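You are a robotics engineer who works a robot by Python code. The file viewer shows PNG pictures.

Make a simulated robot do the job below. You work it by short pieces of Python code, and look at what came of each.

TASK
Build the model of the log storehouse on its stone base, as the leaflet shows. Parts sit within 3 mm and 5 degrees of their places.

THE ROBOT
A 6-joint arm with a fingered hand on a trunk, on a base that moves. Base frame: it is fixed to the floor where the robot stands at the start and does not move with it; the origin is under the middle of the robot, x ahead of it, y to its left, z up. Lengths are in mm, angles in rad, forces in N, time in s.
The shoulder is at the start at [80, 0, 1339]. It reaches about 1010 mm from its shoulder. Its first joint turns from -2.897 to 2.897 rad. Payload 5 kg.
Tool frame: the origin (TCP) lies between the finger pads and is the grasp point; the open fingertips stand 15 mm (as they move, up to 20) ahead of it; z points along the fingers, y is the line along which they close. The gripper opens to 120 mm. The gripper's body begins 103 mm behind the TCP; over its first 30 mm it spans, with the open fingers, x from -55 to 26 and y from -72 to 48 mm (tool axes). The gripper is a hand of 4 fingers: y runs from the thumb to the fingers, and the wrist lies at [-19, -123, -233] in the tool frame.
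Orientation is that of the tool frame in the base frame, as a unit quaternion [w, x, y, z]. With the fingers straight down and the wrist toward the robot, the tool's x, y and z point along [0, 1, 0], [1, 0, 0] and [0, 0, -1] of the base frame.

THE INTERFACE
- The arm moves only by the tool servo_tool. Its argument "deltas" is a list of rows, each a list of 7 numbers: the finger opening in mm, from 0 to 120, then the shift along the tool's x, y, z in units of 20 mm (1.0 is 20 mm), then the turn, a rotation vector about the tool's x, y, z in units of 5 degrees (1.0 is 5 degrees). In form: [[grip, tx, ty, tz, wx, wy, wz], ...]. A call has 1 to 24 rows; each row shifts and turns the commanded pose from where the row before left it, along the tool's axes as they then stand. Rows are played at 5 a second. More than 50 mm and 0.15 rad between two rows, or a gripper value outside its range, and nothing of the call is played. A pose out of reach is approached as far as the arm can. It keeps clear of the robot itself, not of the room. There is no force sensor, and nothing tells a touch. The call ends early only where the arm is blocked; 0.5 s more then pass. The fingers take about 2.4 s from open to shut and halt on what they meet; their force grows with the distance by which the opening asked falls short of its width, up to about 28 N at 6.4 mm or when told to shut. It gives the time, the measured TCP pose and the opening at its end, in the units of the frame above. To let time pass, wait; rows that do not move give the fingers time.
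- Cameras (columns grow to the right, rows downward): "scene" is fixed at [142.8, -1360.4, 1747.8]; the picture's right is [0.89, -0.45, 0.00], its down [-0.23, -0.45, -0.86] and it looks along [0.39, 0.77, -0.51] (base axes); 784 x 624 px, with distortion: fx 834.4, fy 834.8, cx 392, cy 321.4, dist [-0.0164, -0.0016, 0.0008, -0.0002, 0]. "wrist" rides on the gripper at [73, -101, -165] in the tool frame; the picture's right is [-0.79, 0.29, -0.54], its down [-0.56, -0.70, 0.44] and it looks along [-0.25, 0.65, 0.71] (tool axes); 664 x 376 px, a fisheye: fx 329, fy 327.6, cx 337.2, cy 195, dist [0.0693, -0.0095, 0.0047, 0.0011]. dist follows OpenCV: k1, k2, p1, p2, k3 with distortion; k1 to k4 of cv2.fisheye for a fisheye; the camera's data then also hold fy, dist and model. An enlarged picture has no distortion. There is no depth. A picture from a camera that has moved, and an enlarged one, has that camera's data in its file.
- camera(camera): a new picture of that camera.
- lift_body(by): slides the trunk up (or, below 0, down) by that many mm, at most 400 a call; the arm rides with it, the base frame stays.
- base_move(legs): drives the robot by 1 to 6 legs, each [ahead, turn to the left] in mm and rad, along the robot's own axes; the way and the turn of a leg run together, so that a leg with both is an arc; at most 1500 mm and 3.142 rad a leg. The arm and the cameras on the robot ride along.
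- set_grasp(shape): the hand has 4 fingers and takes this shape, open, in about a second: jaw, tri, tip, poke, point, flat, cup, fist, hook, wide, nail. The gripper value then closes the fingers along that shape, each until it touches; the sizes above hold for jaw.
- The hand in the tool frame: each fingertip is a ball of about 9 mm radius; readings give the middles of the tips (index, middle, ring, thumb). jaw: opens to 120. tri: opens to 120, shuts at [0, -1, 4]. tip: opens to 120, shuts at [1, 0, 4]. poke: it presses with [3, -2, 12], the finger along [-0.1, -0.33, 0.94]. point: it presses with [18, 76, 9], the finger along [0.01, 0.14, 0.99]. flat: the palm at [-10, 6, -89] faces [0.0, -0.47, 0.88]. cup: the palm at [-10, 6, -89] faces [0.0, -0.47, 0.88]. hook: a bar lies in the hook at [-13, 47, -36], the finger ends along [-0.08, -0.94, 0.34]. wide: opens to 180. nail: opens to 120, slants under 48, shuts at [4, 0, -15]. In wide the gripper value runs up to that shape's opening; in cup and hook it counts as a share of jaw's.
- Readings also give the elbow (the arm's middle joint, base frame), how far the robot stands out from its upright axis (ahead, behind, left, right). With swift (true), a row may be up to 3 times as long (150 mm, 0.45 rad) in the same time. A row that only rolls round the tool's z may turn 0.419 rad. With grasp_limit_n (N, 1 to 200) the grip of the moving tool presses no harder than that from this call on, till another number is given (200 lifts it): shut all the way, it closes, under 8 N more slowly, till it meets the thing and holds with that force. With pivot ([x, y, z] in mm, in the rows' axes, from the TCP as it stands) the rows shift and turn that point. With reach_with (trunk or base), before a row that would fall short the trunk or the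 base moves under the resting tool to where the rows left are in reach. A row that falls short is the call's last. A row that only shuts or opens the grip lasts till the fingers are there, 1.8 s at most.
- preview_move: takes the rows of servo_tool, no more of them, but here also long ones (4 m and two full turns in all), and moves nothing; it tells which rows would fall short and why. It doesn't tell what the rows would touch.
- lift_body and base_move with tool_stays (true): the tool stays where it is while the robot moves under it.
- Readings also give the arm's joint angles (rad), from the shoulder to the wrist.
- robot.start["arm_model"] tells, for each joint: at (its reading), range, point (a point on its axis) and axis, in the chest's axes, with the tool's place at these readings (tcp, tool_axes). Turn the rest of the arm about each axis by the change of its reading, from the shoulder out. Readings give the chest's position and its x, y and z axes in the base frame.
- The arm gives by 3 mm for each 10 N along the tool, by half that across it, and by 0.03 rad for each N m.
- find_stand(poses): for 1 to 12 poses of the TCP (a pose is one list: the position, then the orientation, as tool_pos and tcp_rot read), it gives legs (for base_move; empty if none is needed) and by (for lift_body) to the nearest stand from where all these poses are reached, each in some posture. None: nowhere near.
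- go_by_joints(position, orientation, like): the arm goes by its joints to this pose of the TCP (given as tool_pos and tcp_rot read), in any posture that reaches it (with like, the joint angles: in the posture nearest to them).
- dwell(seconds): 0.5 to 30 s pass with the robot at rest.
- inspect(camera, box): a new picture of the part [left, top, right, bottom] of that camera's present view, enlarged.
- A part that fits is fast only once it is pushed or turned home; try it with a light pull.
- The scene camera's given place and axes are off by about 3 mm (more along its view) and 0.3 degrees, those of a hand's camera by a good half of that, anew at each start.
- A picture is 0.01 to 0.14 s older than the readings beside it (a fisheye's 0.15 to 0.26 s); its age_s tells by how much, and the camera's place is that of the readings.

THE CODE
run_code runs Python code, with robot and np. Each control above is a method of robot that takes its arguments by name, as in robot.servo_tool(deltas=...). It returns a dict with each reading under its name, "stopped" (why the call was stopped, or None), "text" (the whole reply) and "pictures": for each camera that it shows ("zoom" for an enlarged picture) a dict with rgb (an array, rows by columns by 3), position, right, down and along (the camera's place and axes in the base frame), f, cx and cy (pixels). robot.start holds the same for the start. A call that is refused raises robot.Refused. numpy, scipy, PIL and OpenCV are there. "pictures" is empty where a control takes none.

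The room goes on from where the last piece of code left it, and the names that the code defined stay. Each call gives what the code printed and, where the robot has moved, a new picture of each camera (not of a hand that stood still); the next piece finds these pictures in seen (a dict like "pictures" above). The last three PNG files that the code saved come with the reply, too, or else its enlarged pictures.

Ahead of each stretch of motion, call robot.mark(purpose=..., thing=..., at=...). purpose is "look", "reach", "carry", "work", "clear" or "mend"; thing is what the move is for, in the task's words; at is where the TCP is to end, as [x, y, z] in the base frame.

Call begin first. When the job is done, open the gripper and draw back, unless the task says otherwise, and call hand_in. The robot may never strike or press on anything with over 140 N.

Request:
begin()

```text
The code runs in /workdir/runs/start0.
time_s: 0.0
tool_pos: [568.3, 180.9, 1022.4]
tcp_rot: [0.0, 0.707, 0.707, 0.0]
gripper_width: 119.7
shape: jaw
fingertips: [[7.1, 68.5, 4.1], [-14.4, 69.8, 4.9], [-35.8, 69.1, -0.1], [-0.8, -68.5, 2.6]]
joint angles: [-0.426, 0.398, 0.0, 2.239, -0.279, -2.016, 0.223]
elbow: [256.1, 80.3, 980.4]
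trunk travel left (down, up): [-619.0, 221.0]
robot x, y, heading: [3.5, -2.1, 0.002]
stands out: [660.0, 296.0, 338.0, 338.0]
chest position: [9.4, 0.4, 1340.8]
chest axes: [[1.0, 0.0, -0.0073], [0.0, 1.0, -0.0005], [0.0073, 0.0005, 1.0]]
at 0 s; pictures: scene, wrist
```

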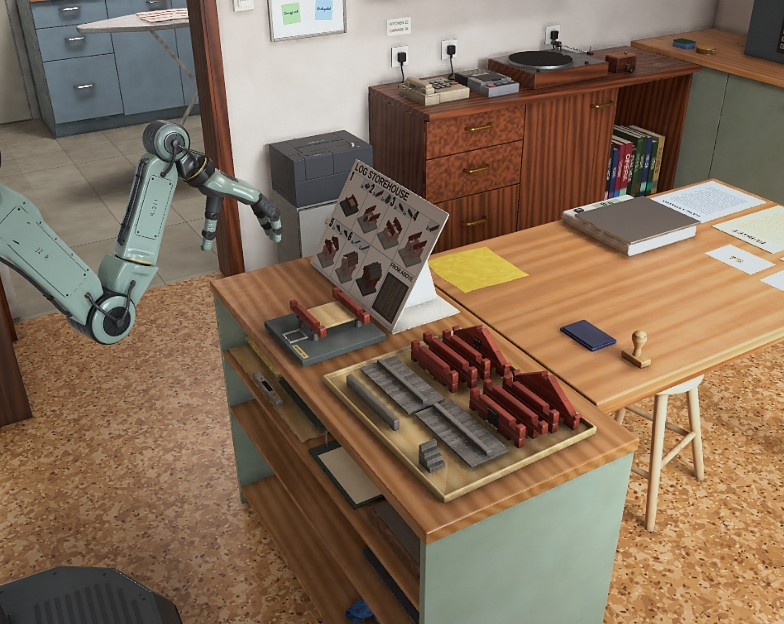

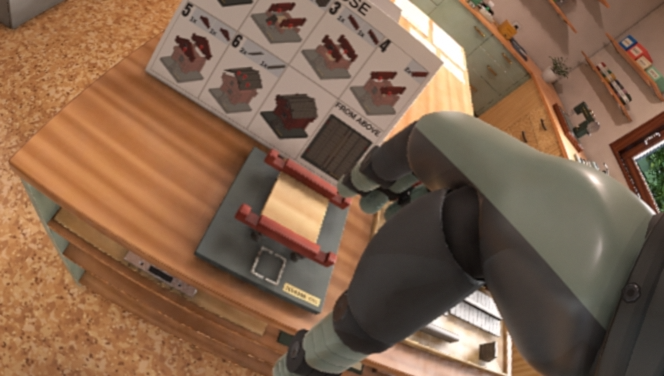

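```python
import json
from PIL import Image
print({k:v for k,v in robot.start.items() if k not in('pictures',)})
for k,v in robot.start['pictures'].items(): print(k,{a:b for a,b in v.items() if a!='rgb'})
def zoom(cam,box,name):
    r=robot.inspect(camera=cam,box=box)
    p=r['pictures']['zoom']
    Image.fromarray(p['rgb']).save(name)
    print(name,p['rgb'].shape,{a:b for a,b in p.items() if a!='rgb'})
    return p
z1=zoom('scene',[300,150,460,340],'leaf.png')
z2=zoom('scene',[255,270,395,380],'base.png')
z3=zoom('scene',[315,310,605,510],'tray.png')
```

```text
{'stopped': None, 'text': 'time_s: 0.0\ntool_pos: [568.3, 180.9, 1022.4]\ntcp_rot: [0.0, 0.707, 0.707, 0.0]\ngripper_width: 119.7\nshape: jaw\nfingertips: [[7.1, 68.5, 4.1], [-14.4, 69.8, 4.9], [-35.8, 69.1, -0.1], [-0.8, -68.5, 2.6]]\njoint angles: [-0.426, 0.398, 0.0, 2.239, -0.279, -2.016, 0.223]\nelbow: [256.1, 80.3, 980.4]\ntrunk travel left (down, up): [-619.0, 221.0]\nrobot x, y, heading: [3.5, -2.1, 0.002]\nstands out: [660.0, 296.0, 338.0, 338.0]\nchest position: [9.4, 0.4, 1340.8]\nchest axes: [[1.0, 0.0, -0.0073], [0.0, 1.0, -0.0005], [0.0073, 0.0005, 1.0]]', 'time_s': 0.0, 'tool_pos': [568.3, 180.9, 1022.4], 'tcp_rot': [0.0, 0.707, 0.707, 0.0], 'gripper_width': 119.7, 'shape': 'jaw', 'fingertips': [[7.1, 68.5, 4.1], [-14.4, 69.8, 4.9], [-35.8, 69.1, -0.1], [-0.8, -68.5, 2.6]], 'joint angles': [-0.426, 0.398, 0.0, 2.239, -0.279, -2.016, 0.223], 'elbow': [256.1, 80.3, 980.4], 'trunk travel left (down, up)': [-619.0, 221.0], 'robot x, y, heading': [3.5, -2.1, 0.002], 'stands out': [660.0, 296.0, 338.0, 338.0], 'chest position': [9.4, 0.4, 1340.8], 'chest axes': [[1.0, 0.0, -0.0073], [0.0, 1.0, -0.0005], [0.0073, 0.0005, 1.0]], 'arm_model': {'at': [-0.42499, 0.39846, 0.0, 2.23996, -0.28013, -2.01533, 0.2227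], 'range': [[-2.86234, 2.86234], [-1.15192, 2.16421], [0.0, 0.0], [0.03491, 2.56563], [-2.86234, 2.86234], [-2.00713, 2.00713], [-3.00197, 3.00197]], 'point': [[69.5, -0.8, 104.2], [70.3, -0.7, -0.8], [114.3, 18.9, -113.1], [249.3, 79.3, -359.7], [327.4, 114.9, -282.5], [427.5, 160.7, -79.2], [470.3, 160.8, -134.6]], 'axis': [[0.0073, 0.0005, -1.0], [0.4123, -0.911, 0.0025], [0.0, 0.0, 0.0], [0.4123, -0.911, 0.0025], [0.4329, 0.1983, 0.8794], [0.1746, -0.9755, 0.134], [0.6123, 0.001, -0.7906]], 'slides': [False, False, False, False, False, False, False], 'tcp': [553.5, 180.4, -310.6], 'tool_axes': [[0.0, 1.0, 0.0012], [0.9999, 0.0, 0.0132], [0.0132, 0.0012, -0.9999]]}}
scene {'position': array([  142.8, -1360.4,  1747.8]), 'right': array([ 0.8907, -0.4546,  0.    ]), 'down': array([-0.2311, -0.4528, -0.8611]), 'along': array([ 0.3915,  0.767 , -0.5084]), 'f': 834.4, 'cx': 392.0, 'cy': 321.4, 'fy': 834.8, 'dist': array([-0.0164, -0.0016,  0.0008, -0.0002,  0.    ]), 'model': 'radial', 'age_s': 0.027}
wrist {'position': array([ 467.4,  252.8, 1188.6]), 'right': array([ 0.2884, -0.7895,  0.5417]), 'down': array([-0.7009, -0.5595, -0.4424]), 'along': array([ 0.6524, -0.2521, -0.7148]), 'f': 329.0, 'cx': 337.2, 'cy': 195.0, 'fy': 327.6, 'dist': array([ 0.0693, -0.0095,  0.0047,  0.0011]), 'model': 'fisheye', 'age_s': 0.188}
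leaf.png (630, 784, 3) {'position': array([  142.8, -1360.4,  1747.8]), 'right': array([ 0.8907, -0.4546,  0.    ]), 'down': array([-0.2311, -0.4528, -0.8611]), 'along': array([ 0.3915,  0.767 , -0.5084]), 'f': 2763.3, 'cx': 431.7, 'cy': 568.1, 'age_s': 0.027}
base.png (630, 784, 3) {'position': array([  142.8, -1360.4,  1747.8]), 'right': array([ 0.8907, -0.4546,  0.    ]), 'down': array([-0.2311, -0.4528, -0.8611]), 'along': array([ 0.3915,  0.767 , -0.5084]), 'f': 4669.5, 'cx': 767.2, 'cy': 294.6, 'age_s': 0.027}
tray.png (630, 784, 3) {'position': array([  142.8, -1360.4,  1747.8]), 'right': array([ 0.8907, -0.4546,  0.    ]), 'down': array([-0.2311, -0.4528, -0.8611]), 'along': array([ 0.3915,  0.767 , -0.5084]), 'f': 2252.7, 'cx': 207.8, 'cy': 75.4, 'age_s': 0.027}
at 0 s; pictures: leaf.png, base.png, tray.png
```

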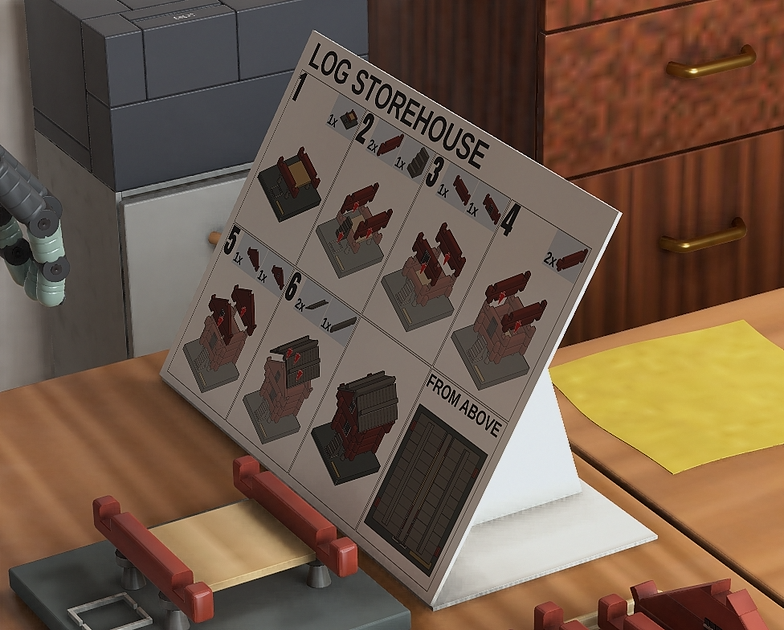

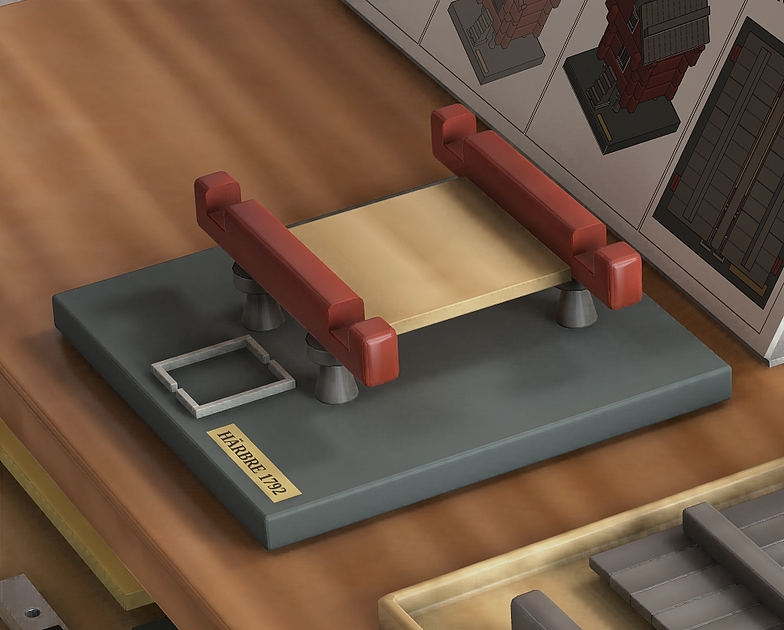

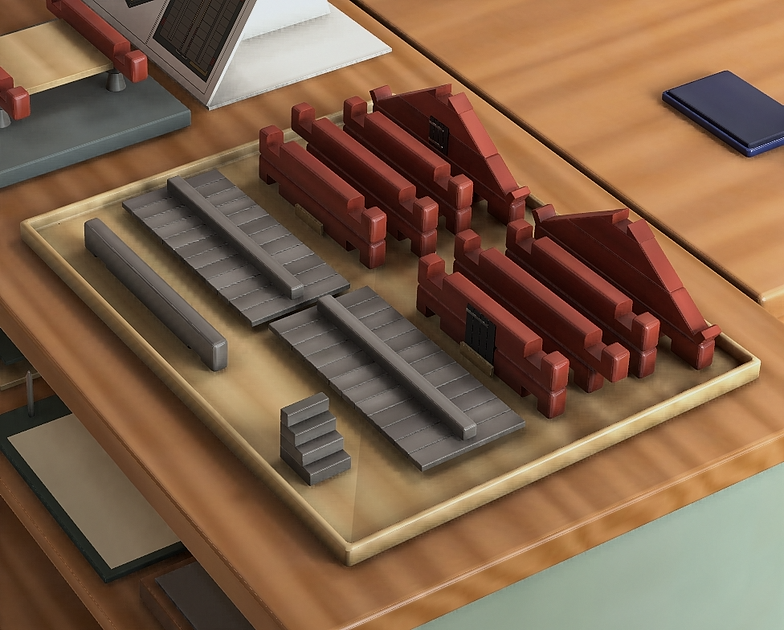

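```python
a=zoom('scene',[325,175,405,240],'l1.png')
a=zoom('scene',[370,195,450,275],'l2.png')
a=zoom('scene',[305,220,385,300],'l3.png')
```

```text
l1.png (630, 784, 3) {'position': array([  142.8, -1360.4,  1747.8]), 'right': array([ 0.8907, -0.4546,  0.    ]), 'down': array([-0.2311, -0.4528, -0.8611]), 'along': array([ 0.3915,  0.767 , -0.5084]), 'f': 8075.1, 'cx': 653.4, 'cy': 1417.4, 'age_s': 0.027}
l2.png (630, 784, 3) {'position': array([  142.8, -1360.4,  1747.8]), 'right': array([ 0.8907, -0.4546,  0.    ]), 'down': array([-0.2311, -0.4528, -0.8611]), 'along': array([ 0.3915,  0.767 , -0.5084]), 'f': 6568.9, 'cx': 250.3, 'cy': 995.2, 'age_s': 0.027}
l3.png (630, 784, 3) {'position': array([  142.8, -1360.4,  1747.8]), 'right': array([ 0.8907, -0.4546,  0.    ]), 'down': array([-0.2311, -0.4528, -0.8611]), 'along': array([ 0.3915,  0.767 , -0.5084]), 'f': 6562.1, 'cx': 761.6, 'cy': 797.9, 'age_s': 0.027}
at 0 s; pictures: l1.png, l2.png, l3.png
```

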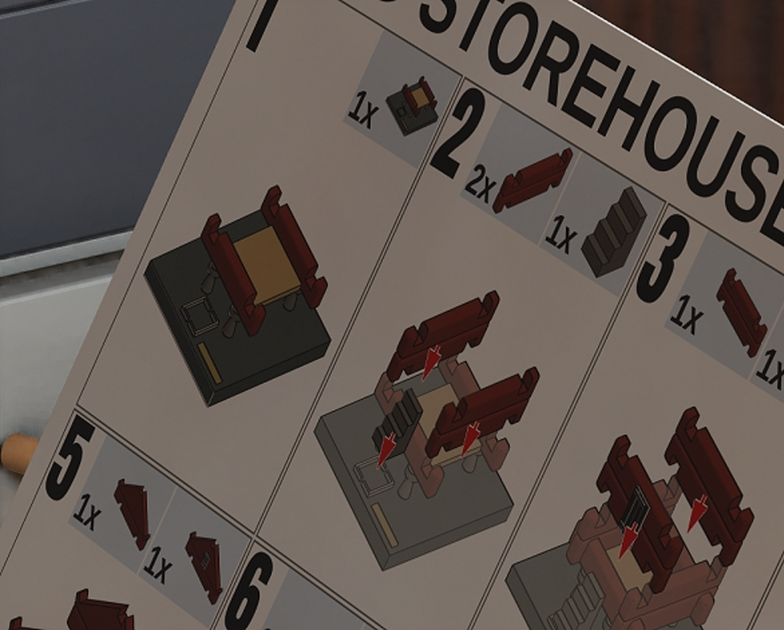

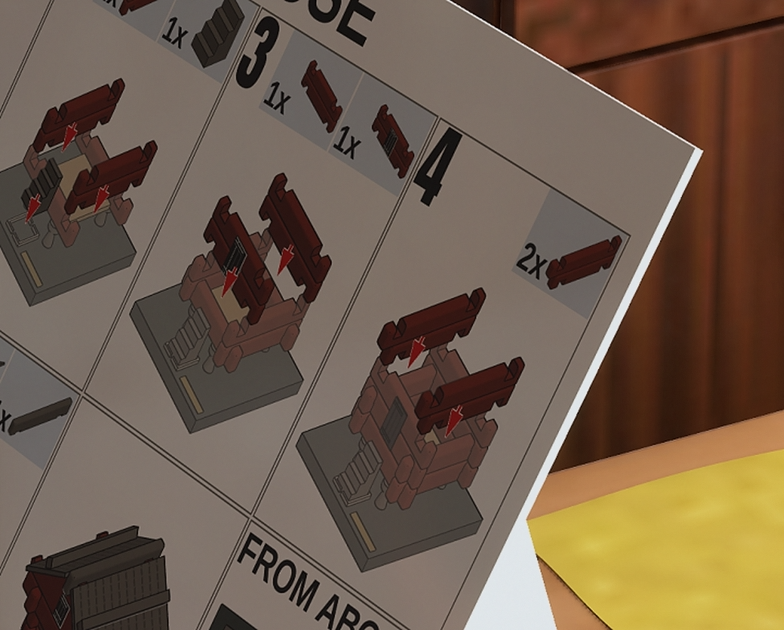

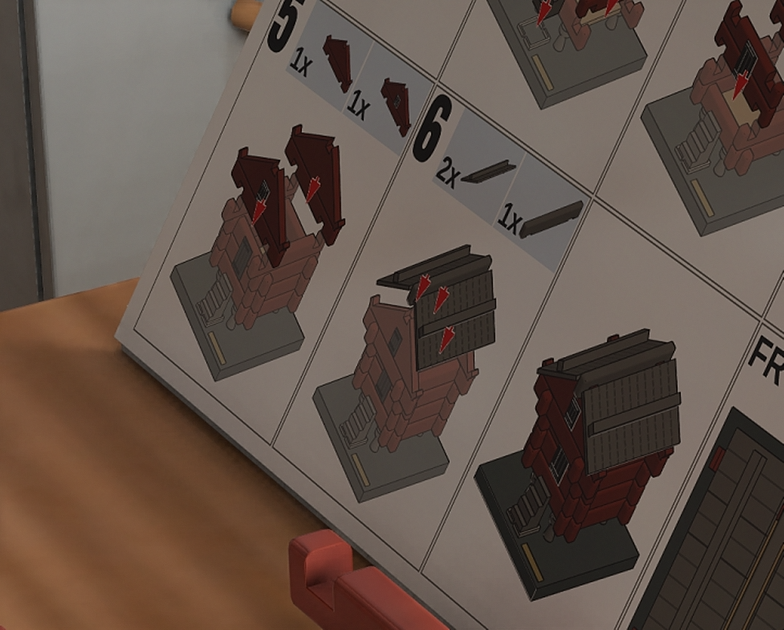

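```python
a=zoom('wrist',[140,0,330,130],'w1.png')
a=zoom('wrist',[250,0,450,190],'w2.png')
wb0=zoom('wrist',[190,140,370,320],'w3.png')
```

```text
w1.png (664, 664, 3) {'position': array([ 467.4,  252.8, 1188.6]), 'right': array([ 0.2884, -0.7895,  0.5417]), 'down': array([-0.7009, -0.5595, -0.4424]), 'along': array([ 0.6524, -0.2521, -0.7148]), 'f': 918.0, 'cx': 684.0, 'cy': 763.5, 'age_s': 0.188}
w2.png (664, 664, 3) {'position': array([ 467.4,  252.8, 1188.6]), 'right': array([ 0.2884, -0.7895,  0.5417]), 'down': array([-0.7009, -0.5595, -0.4424]), 'along': array([ 0.6524, -0.2521, -0.7148]), 'f': 958.9, 'cx': 286.9, 'cy': 666.4, 'age_s': 0.188}
w3.png (664, 664, 3) {'position': array([ 467.4,  252.8, 1188.6]), 'right': array([ 0.2884, -0.7895,  0.5417]), 'down': array([-0.7009, -0.5595, -0.4424]), 'along': array([ 0.6524, -0.2521, -0.7148]), 'f': 1107.5, 'cx': 547.3, 'cy': 197.7, 'age_s': 0.188}
at 0 s; pictures: w1.png, w2.png, w3.png
```

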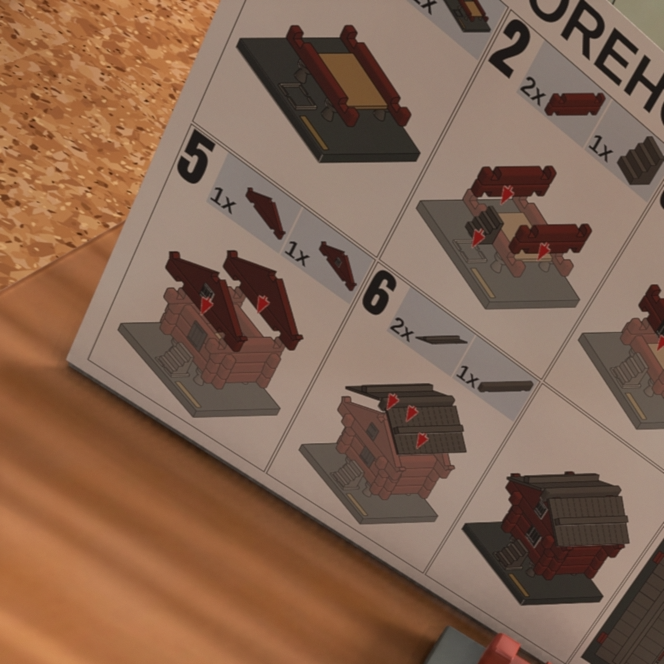

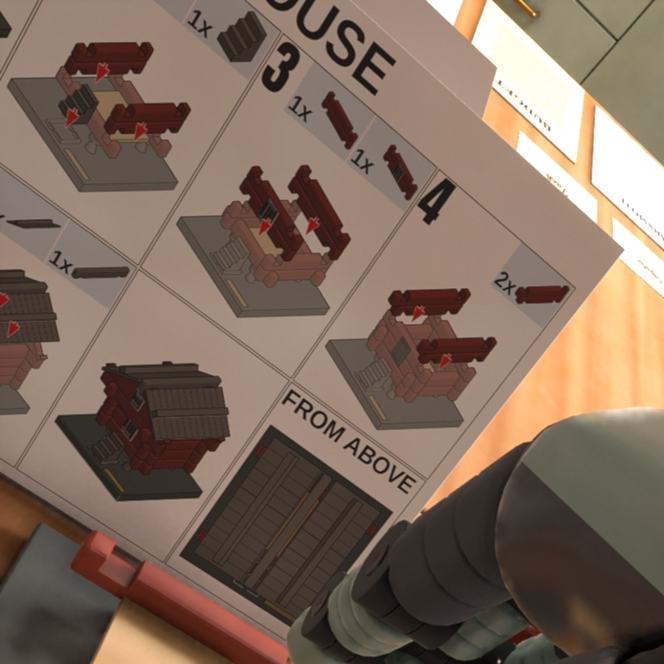

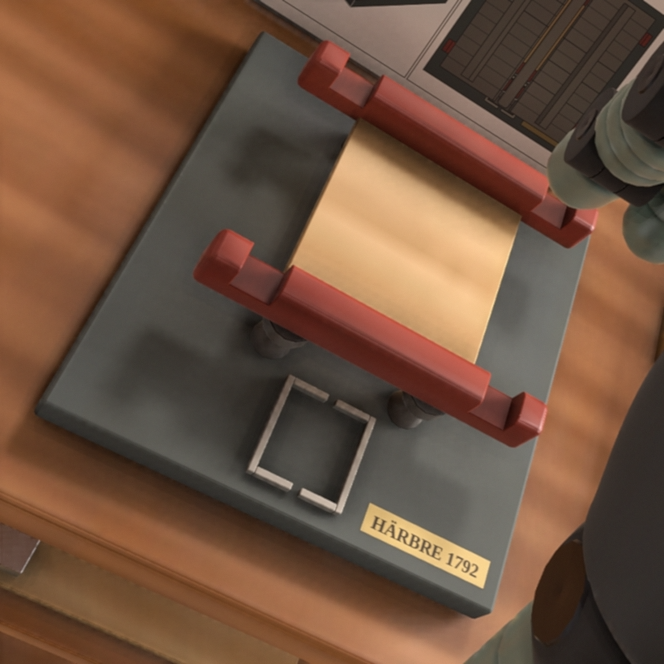

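```python
t1=zoom('scene',[400,315,520,405],'t1.png')
t2=zoom('scene',[460,360,590,455],'t2.png')
t3=zoom('scene',[335,350,465,445],'t3.png')
```

```text
t1.png (630, 784, 3) {'position': array([  142.8, -1360.4,  1747.8]), 'right': array([ 0.8907, -0.4546,  0.    ]), 'down': array([-0.2311, -0.4528, -0.8611]), 'along': array([ 0.3915,  0.767 , -0.5084]), 'f': 5449.8, 'cx': -52.6, 'cy': 62.7, 'age_s': 0.027}
t2.png (630, 784, 3) {'position': array([  142.8, -1360.4,  1747.8]), 'right': array([ 0.8907, -0.4546,  0.    ]), 'down': array([-0.2311, -0.4528, -0.8611]), 'along': array([ 0.3915,  0.767 , -0.5084]), 'f': 5019.9, 'cx': -409.0, 'cy': -203.2, 'age_s': 0.027}
t3.png (630, 784, 3) {'position': array([  142.8, -1360.4,  1747.8]), 'right': array([ 0.8907, -0.4546,  0.    ]), 'down': array([-0.2311, -0.4528, -0.8611]), 'along': array([ 0.3915,  0.767 , -0.5084]), 'f': 5029.6, 'cx': 343.7, 'cy': -143.9, 'age_s': 0.027}
at 0 s; pictures: t1.png, t2.png, t3.png
```

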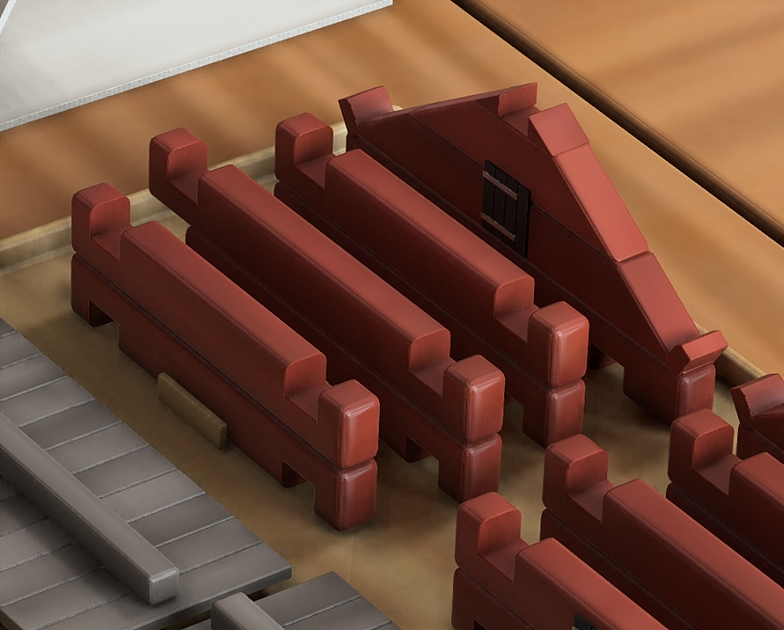

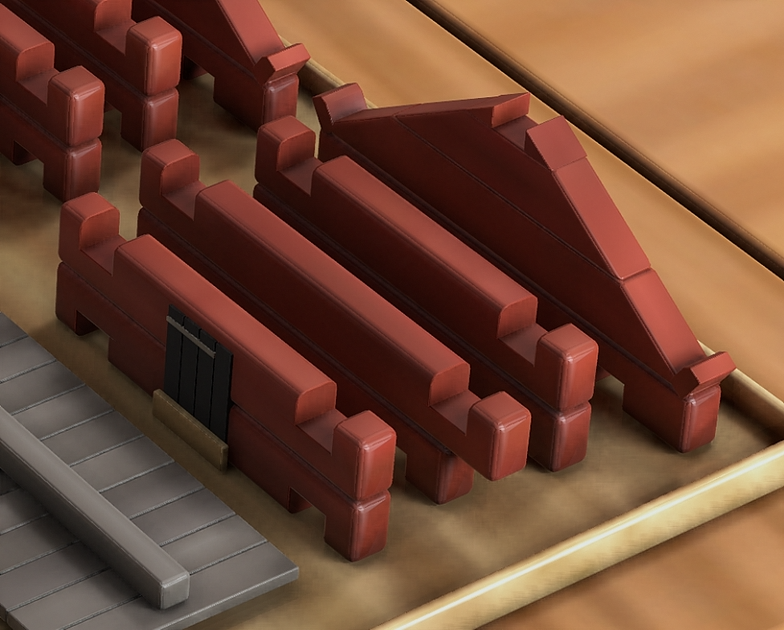

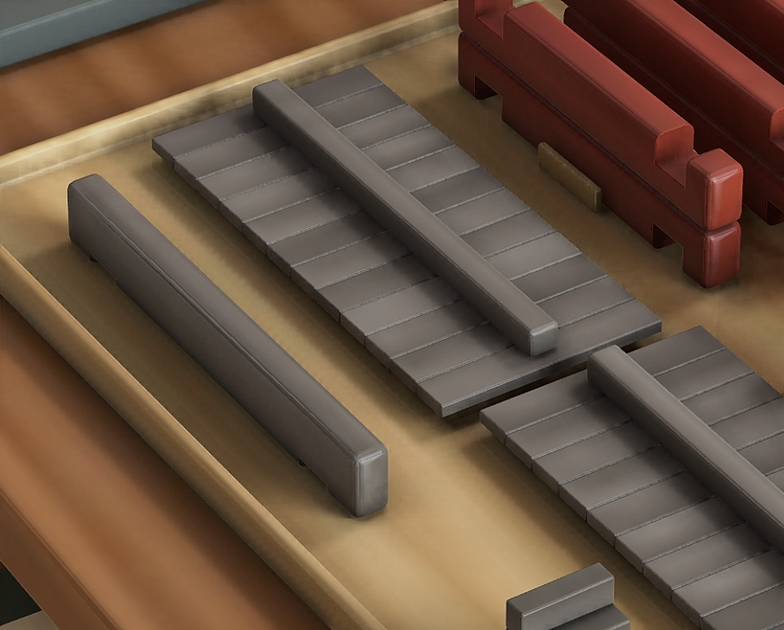

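```python
t4=zoom('scene',[400,390,520,485],'t4.png')
t5=zoom('scene',[410,430,460,480],'t5.png')
t6=zoom('scene',[275,280,375,355],'t6.png')
```

```text
t4.png (630, 784, 3) {'position': array([  142.8, -1360.4,  1747.8]), 'right': array([ 0.8907, -0.4546,  0.    ]), 'down': array([-0.2311, -0.4528, -0.8611]), 'along': array([ 0.3915,  0.767 , -0.5084]), 'f': 5449.8, 'cx': -52.6, 'cy': -443.5, 'age_s': 0.027}
t5.png (630, 784, 3) {'position': array([  142.8, -1360.4,  1747.8]), 'right': array([ 0.8907, -0.4546,  0.    ]), 'down': array([-0.2311, -0.4528, -0.8611]), 'along': array([ 0.3915,  0.767 , -0.5084]), 'f': 10495.0, 'cx': -149.3, 'cy': -1364.9, 'age_s': 0.027}
t6.png (630, 784, 3) {'position': array([  142.8, -1360.4,  1747.8]), 'right': array([ 0.8907, -0.4546,  0.    ]), 'down': array([-0.2311, -0.4528, -0.8611]), 'along': array([ 0.3915,  0.767 , -0.5084]), 'f': 6538.0, 'cx': 917.1, 'cy': 345.6, 'age_s': 0.027}
at 0 s; pictures: t4.png, t5.png, t6.png
```

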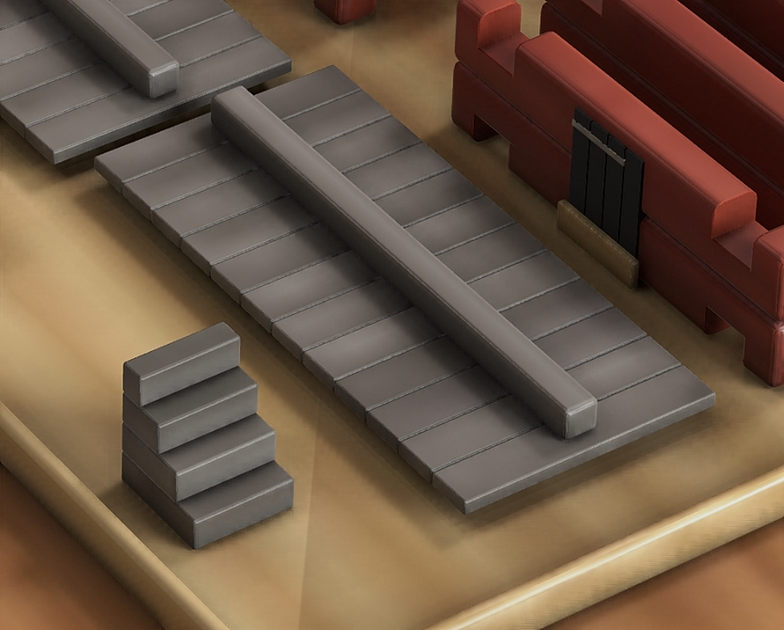

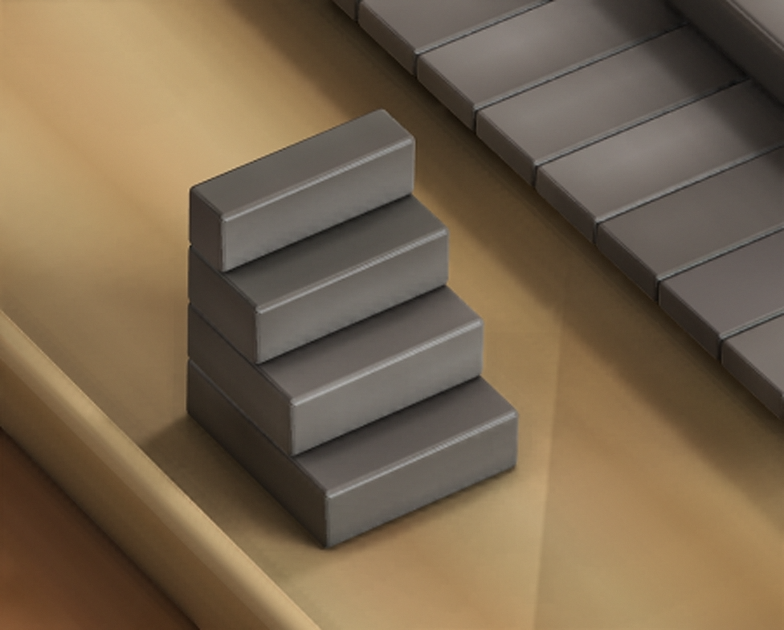

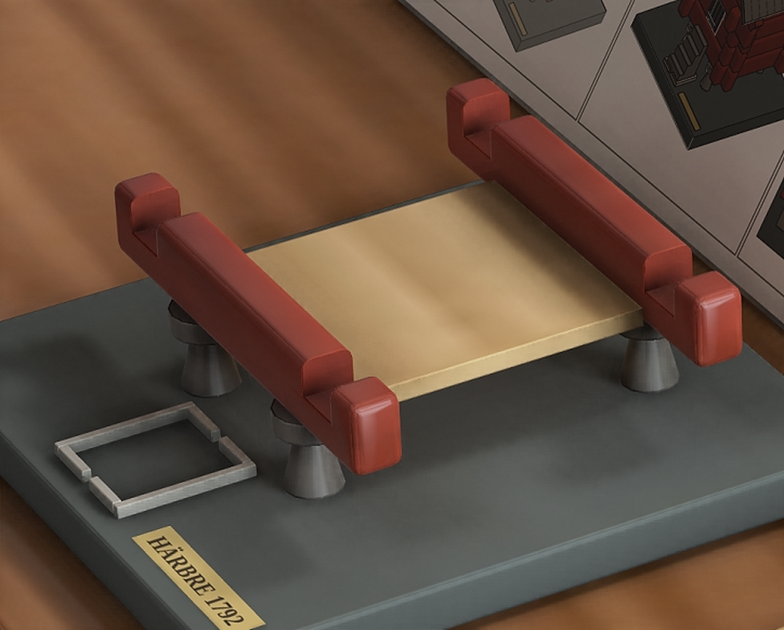

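```python
import cv2
from scipy.spatial.transform import Rotation as Rot
np.set_printoptions(precision=1,suppress=True)
def Rc(p):
    M=np.array([p['right'],p['down'],p['along']],float)
    u,s,vt=np.linalg.svd(M); return u@vt
def ray(p,uv):
    u,v=uv
    if 'dist' in p:
        K=np.array([[p['f'],0,p['cx']],[0,p['fy'],p['cy']],[0,0,1]])
        pt=np.array([[[u,v]]],float)
        if p['model']=='fisheye': n=cv2.fisheye.undistortPoints(pt,K,np.array(p['dist']))[0,0]
        else: n=cv2.undistortPoints(pt,K,np.array(p['dist']))[0,0]
    else: n=[(u-p['cx'])/p['f'],(v-p['cy'])/p['f']]
    d=Rc(p).T@np.array([n[0],n[1],1.]); return np.array(p['position'],float),d/np.linalg.norm(d)
def proj(p,X):
    X=np.atleast_2d(np.array(X,float)); c=(X-p['position'])@Rc(p).T
    if 'dist' in p:
        K=np.array([[p['f'],0,p['cx']],[0,p['fy'],p['cy']],[0,0,1]])
        if p['model']=='fisheye': return cv2.fisheye.projectPoints(c[None],np.zeros(3),np.zeros(3),K,np.array(p['dist']))[0][0]
        return cv2.projectPoints(c,np.zeros(3),np.zeros(3),K,np.array(p['dist']))[0][:,0]
    return np.c_[c[:,0]/c[:,2]*p['f']+p['cx'],c[:,1]/c[:,2]*p['f']+p['cy']]
def onz(p,uv,z):
    o,d=ray(p,uv); return o+d*(z-o[2])/d[2]
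def tri(*obs):
    A=np.zeros((3,3));b=np.zeros(3);rs=[]
    for p,uv in obs:
        o,d=ray(p,uv);M=np.eye(3)-np.outer(d,d);A+=M;b+=M@o;rs.append((o,M))
    X=np.linalg.solve(A,b); return X,np.array([np.linalg.norm(M@(X-o)) for o,M in rs])
for nm,a,b in [('base FL',(53,297),(37,410)),('base FR',(267,517),(490,612)),('frame FL',(152,366),(248,470)),('frame FR',(196,410),(340,512)),('frame BL',(247,336),(291,376)),('frame BR',(295,378),(376,418)),('label FL',(207,432),(360,537)),('label FR',(273,505),(483,589)),('label BR',(302,495),(490,559)),('label BL',(233,423),(372,503)),('floor BL',(457,178),(358,121)),('floor BR',(572,266),(521,214))]:
    print(nm,*tri((z2,a),(wb0,b)))
# rectify leaflet
zl=zoom('scene',[305,155,455,335],'leafbig.png')
```

```text
base FL [629.7 254.2 763.7] [5.9 5.9]
base FR [646.9  56.1 766.1] [4.6 4.6]
frame FL [645.9 176.  769. ] [4.2 4.2]
frame FR [649.3 135.2 770. ] [4. 4.]
frame BL [688.7 179.1 769.8] [3.6 3.6]
frame BR [692.8 138.4 770.6] [4. 4.]
label FL [647.3 122.  766.9] [5.4 5.4]
label FR [653.   62.9 766.3] [3.7 3.7]
label BR [665.9  64.5 766.3] [3.5 3.5]
label BL [660.4 123.7 767.3] [3.8 3.8]
floor BL [798.8 213.4 798.1] [2.9 2.9]
floor BR [809.5 123.9 798.6] [3.5 3.5]
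leafbig.png (630, 784, 3) {'position': array([  142.8, -1360.4,  1747.8]), 'right': array([ 0.9, -0.5,  0. ]), 'down': array([-0.2, -0.5, -0.9]), 'along': array([ 0.4,  0.8, -0.5]), 'f': 2917.2, 'cx': 433.9, 'cy': 582.1, 'age_s': 0.027}
at 0 s; pictures: leafbig.png
```

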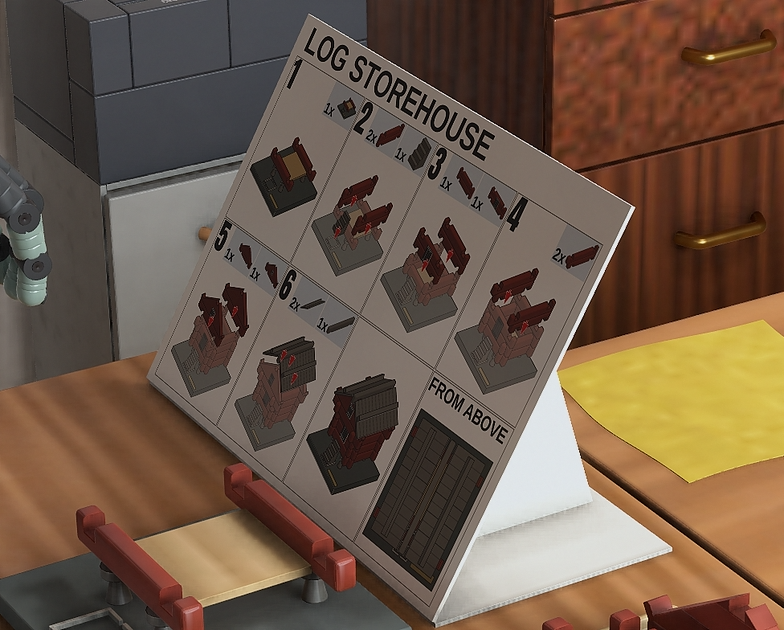

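```python
zl_c=np.array([[307,14],[630,207],[434,621],[147,381]],float)
# to normalized rays
def nrm(p,uv): return np.c_[(uv[:,0]-p['cx'])/p['f'],(uv[:,1]-p['cy'])/p['f']]
N=nrm(zl,zl_c)
W,H=2100,1500
Hm=cv2.getPerspectiveTransform(np.float32([[0,0],[W,0],[W,H],[0,H]]),np.float32(N))
out=np.zeros((H,W,3),np.uint8)
for x0 in (305,355,400):
  for y0 in (155,200,245,285):
    p=robot.inspect(camera='scene',box=[x0,y0,x0+70,y0+56])['pictures']['zoom']
    K=np.array([[p['f'],0,p['cx']],[0,p['f'],p['cy']],[0,0,1]])
    im=cv2.warpPerspective(p['rgb'],K@Hm,(W,H),flags=cv2.INTER_CUBIC|cv2.WARP_INVERSE_MAP)
    m=cv2.warpPerspective(np.pad(np.ones((p['rgb'].shape[0]-8,p['rgb'].shape[1]-8),np.uint8),4),K@Hm,(W,H),flags=cv2.INTER_NEAREST|cv2.WARP_INVERSE_MAP)>0
    out[m]=im[m]
g=(255*np.clip(out/160.,0,1)**0.65).astype(np.uint8)
Image.fromarray(g[150:850,0:1100]).save('r1.png')
Image.fromarray(g[150:850,1000:]).save('r2.png')
Image.fromarray(g[800:,:]).save('r3.png')
```

```text
at 0 s; pictures: r1.png, r2.png
```

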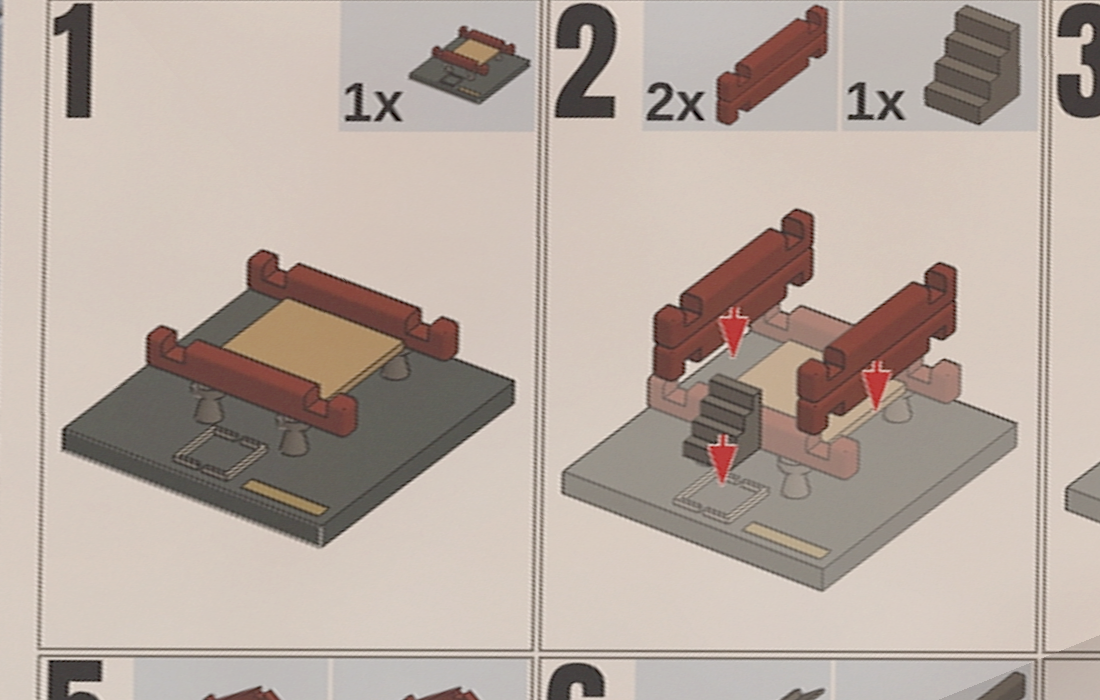

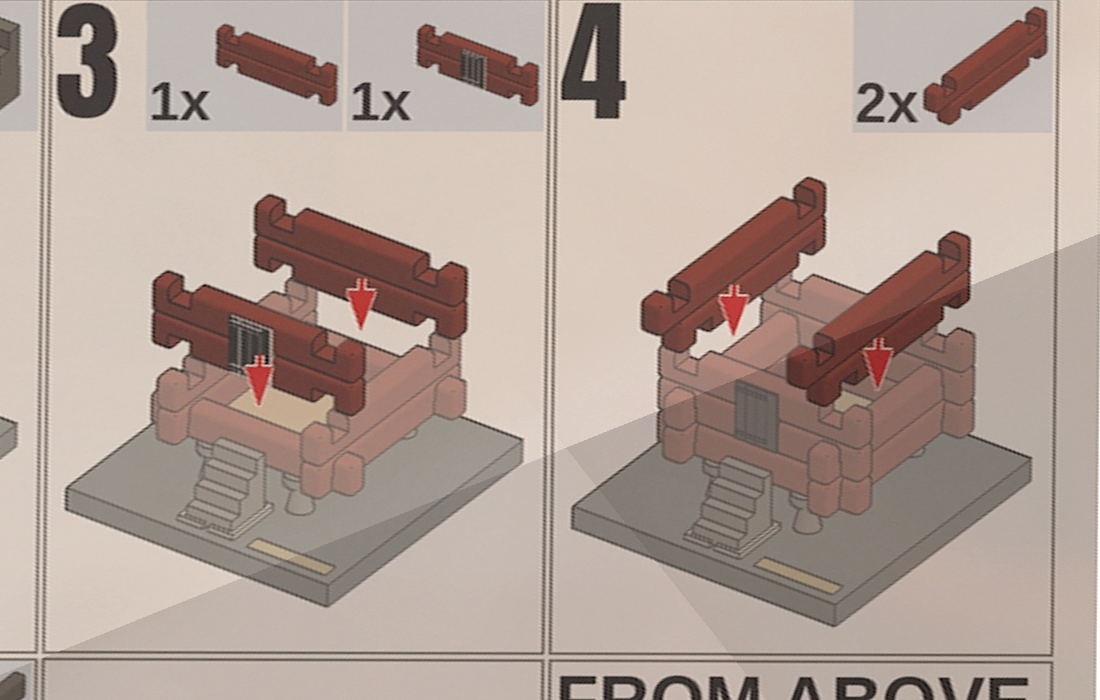

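```python
Image.fromarray(g[800:,0:1100]).save('r3.png')
Image.fromarray(g[800:,1000:]).save('r4.png')
```

```text
at 0 s; pictures: r3.png, r4.png
```

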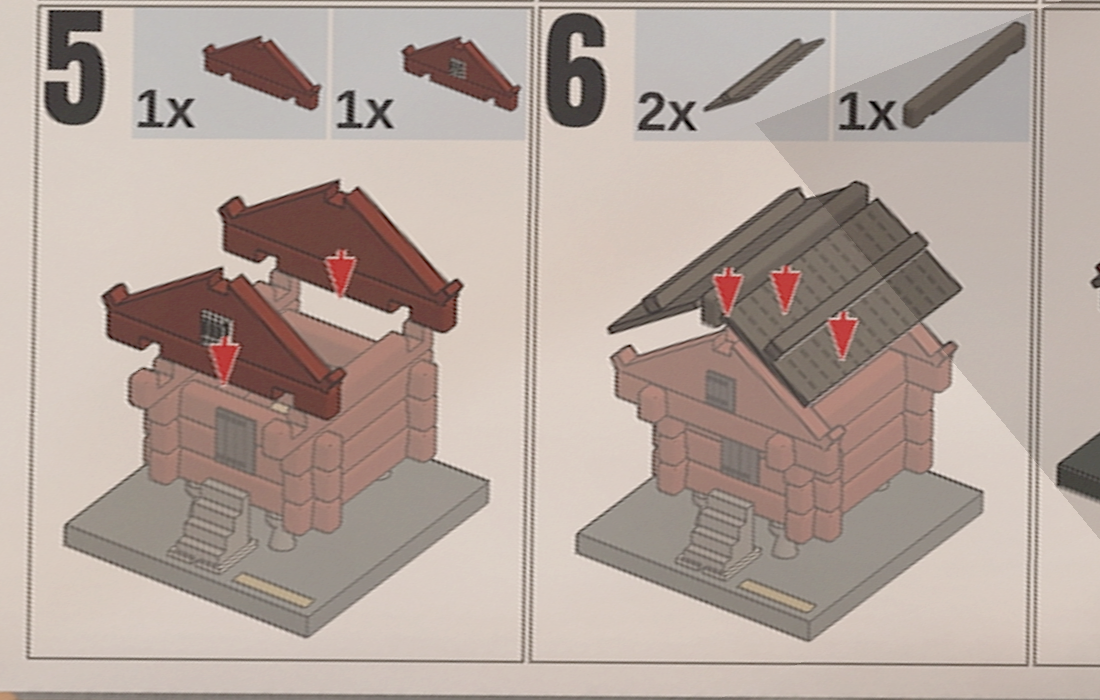

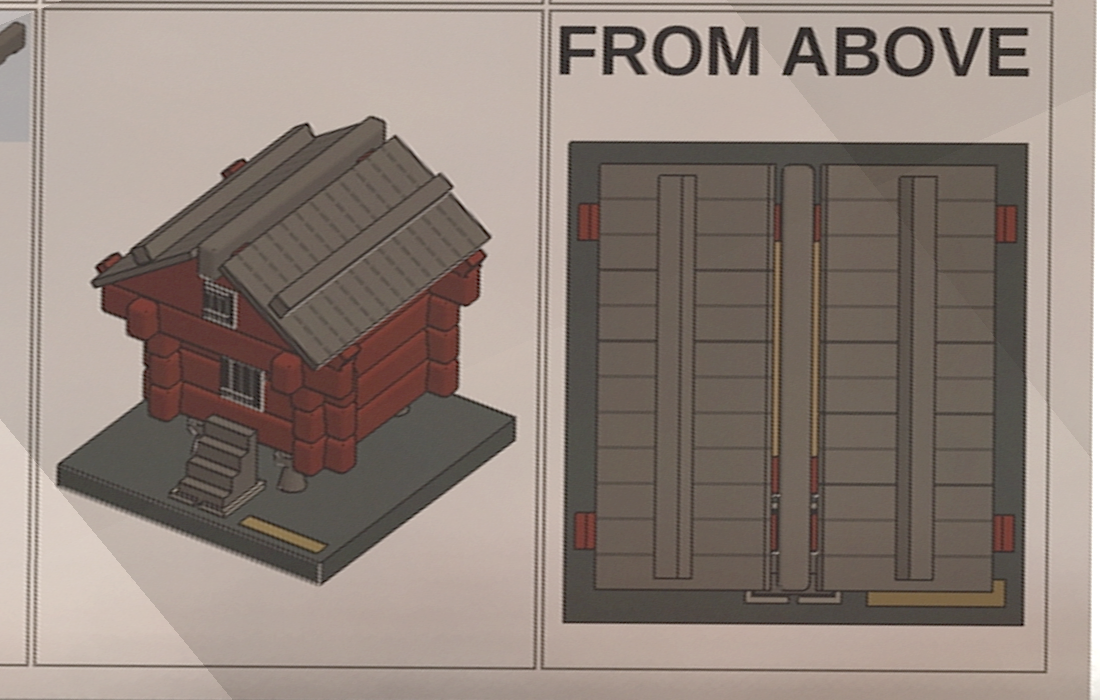

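```python
S0=robot.start['pictures']['scene']; W0=robot.start['pictures']['wrist']
def T_of(r):
    q=r['tcp_rot']; return np.array(r['tool_pos'],float),Rot.from_quat([q[1],q[2],q[3],q[0]]).as_matrix()
p0,R0=T_of(robot.start)
zh=robot.inspect(camera='scene',box=[170,150,300,260])['pictures']['zoom']
im=zh['rgb'].copy()
for t in robot.start['fingertips']:
    X=p0+R0@np.array(t); uv=proj(zh,X)[0]; rad=9*zh['f']/((X-zh['position'])@Rc(zh)[2])
    cv2.circle(im,tuple(np.round(uv).astype(int)),int(round(rad)),(255,0,0),1); print(uv,rad)
Image.fromarray(im).save('hand.png')
zt=754
for nm,p,uv in [('A bottom near-front',t1,(340,531)),('A bottom far-front',t1,(72,312)),('B',t1,(463,503)),('C',t1,(549,447)),('E',t2,(354,562)),('E far',t2,(56,316)),('F',t2,(439,505)),('G',t2,(554,472)),('H',t2,(684,453)),('ridge near',t3,(358,519)),('ridge far',t3,(68,240)),('stair 1',t5,(328,548)),('stair 2',t5,(516,466)),('stair 3',t5,(187,410)),('tray FR',z3,(347,566)),('tray BR',z3,(760,378)),('tray FL',z3,(21,238))]:
    print(nm,onz(p,uv,zt))
for nm,uv in [('tab FL',(210,283)),('tab FR',(426,533)),('tab BR',(638,440))]: print(nm,onz(S0,uv,750))
```

```text
[572.  471.6] 24.467104349721772
[595.6 494.8] 24.686576461761444
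[613.  504.8] 24.96304427852325
[212.9 549. ] 25.341606233887553
A bottom near-front [ 886.4 -173.9  754. ]
A bottom far-front [870.8 -25.3 754. ]
B [ 928.7 -178.4  754. ]
C [ 969.7 -164.4  754. ]
E [ 906.6 -383.3  754. ]
E far [ 891.5 -232.5  754. ]
F [ 946.4 -372.2  754. ]
G [ 988.6 -375.1  754. ]
H [1031.4 -386.   754. ]
ridge near [ 723.8 -232.1  754. ]
ridge far [705.4 -49.4 754. ]
stair 1 [ 725.1 -368.9  754. ]
stair 2 [ 757.9 -365.7  754. ]
stair 3 [ 721.6 -333.4  754. ]
tray FR [ 708.6 -446.1  754. ]
tray BR [1064.5 -413.3  754. ]
tray FL [667.  -15.7 754. ]
tab FL [585.  528.1 750. ]
tab FR [ 649.7 -490.5  750. ]
tab BR [1126.1 -461.5  750. ]
at 0 s; pictures: hand.png
```

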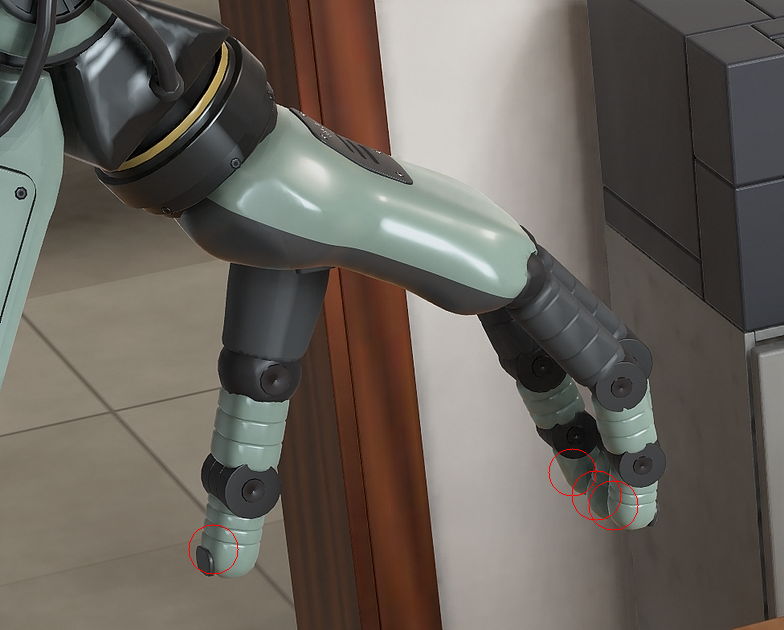

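```python
n1=zoom('wrist',[230,195,275,240],'n1.png')
n2=zoom('wrist',[300,230,345,275],'n2.png')
n3=zoom('scene',[303,315,338,343],'n3.png')
```

```text
n1.png (664, 664, 3) {'position': array([ 467.4,  252.8, 1188.6]), 'right': array([ 0.3, -0.8,  0.5]), 'down': array([-0.7, -0.6, -0.4]), 'along': array([ 0.7, -0.3, -0.7]), 'f': 2477.0, 'cx': 985.3, 'cy': 155.9, 'age_s': 0.188}
n2.png (664, 664, 3) {'position': array([ 467.4,  252.8, 1188.6]), 'right': array([ 0.3, -0.8,  0.5]), 'down': array([-0.7, -0.6, -0.4]), 'along': array([ 0.7, -0.3, -0.7]), 'f': 2477.0, 'cx': 444.7, 'cy': -109.2, 'age_s': 0.188}
n3.png (630, 784, 3) {'position': array([  142.8, -1360.4,  1747.8]), 'right': array([ 0.9, -0.5,  0. ]), 'down': array([-0.2, -0.5, -0.9]), 'along': array([ 0.4,  0.8, -0.5]), 'f': 12936.6, 'cx': 1500.4, 'cy': 197.2, 'age_s': 0.027}
at 0 s; pictures: n1.png, n2.png, n3.png
```

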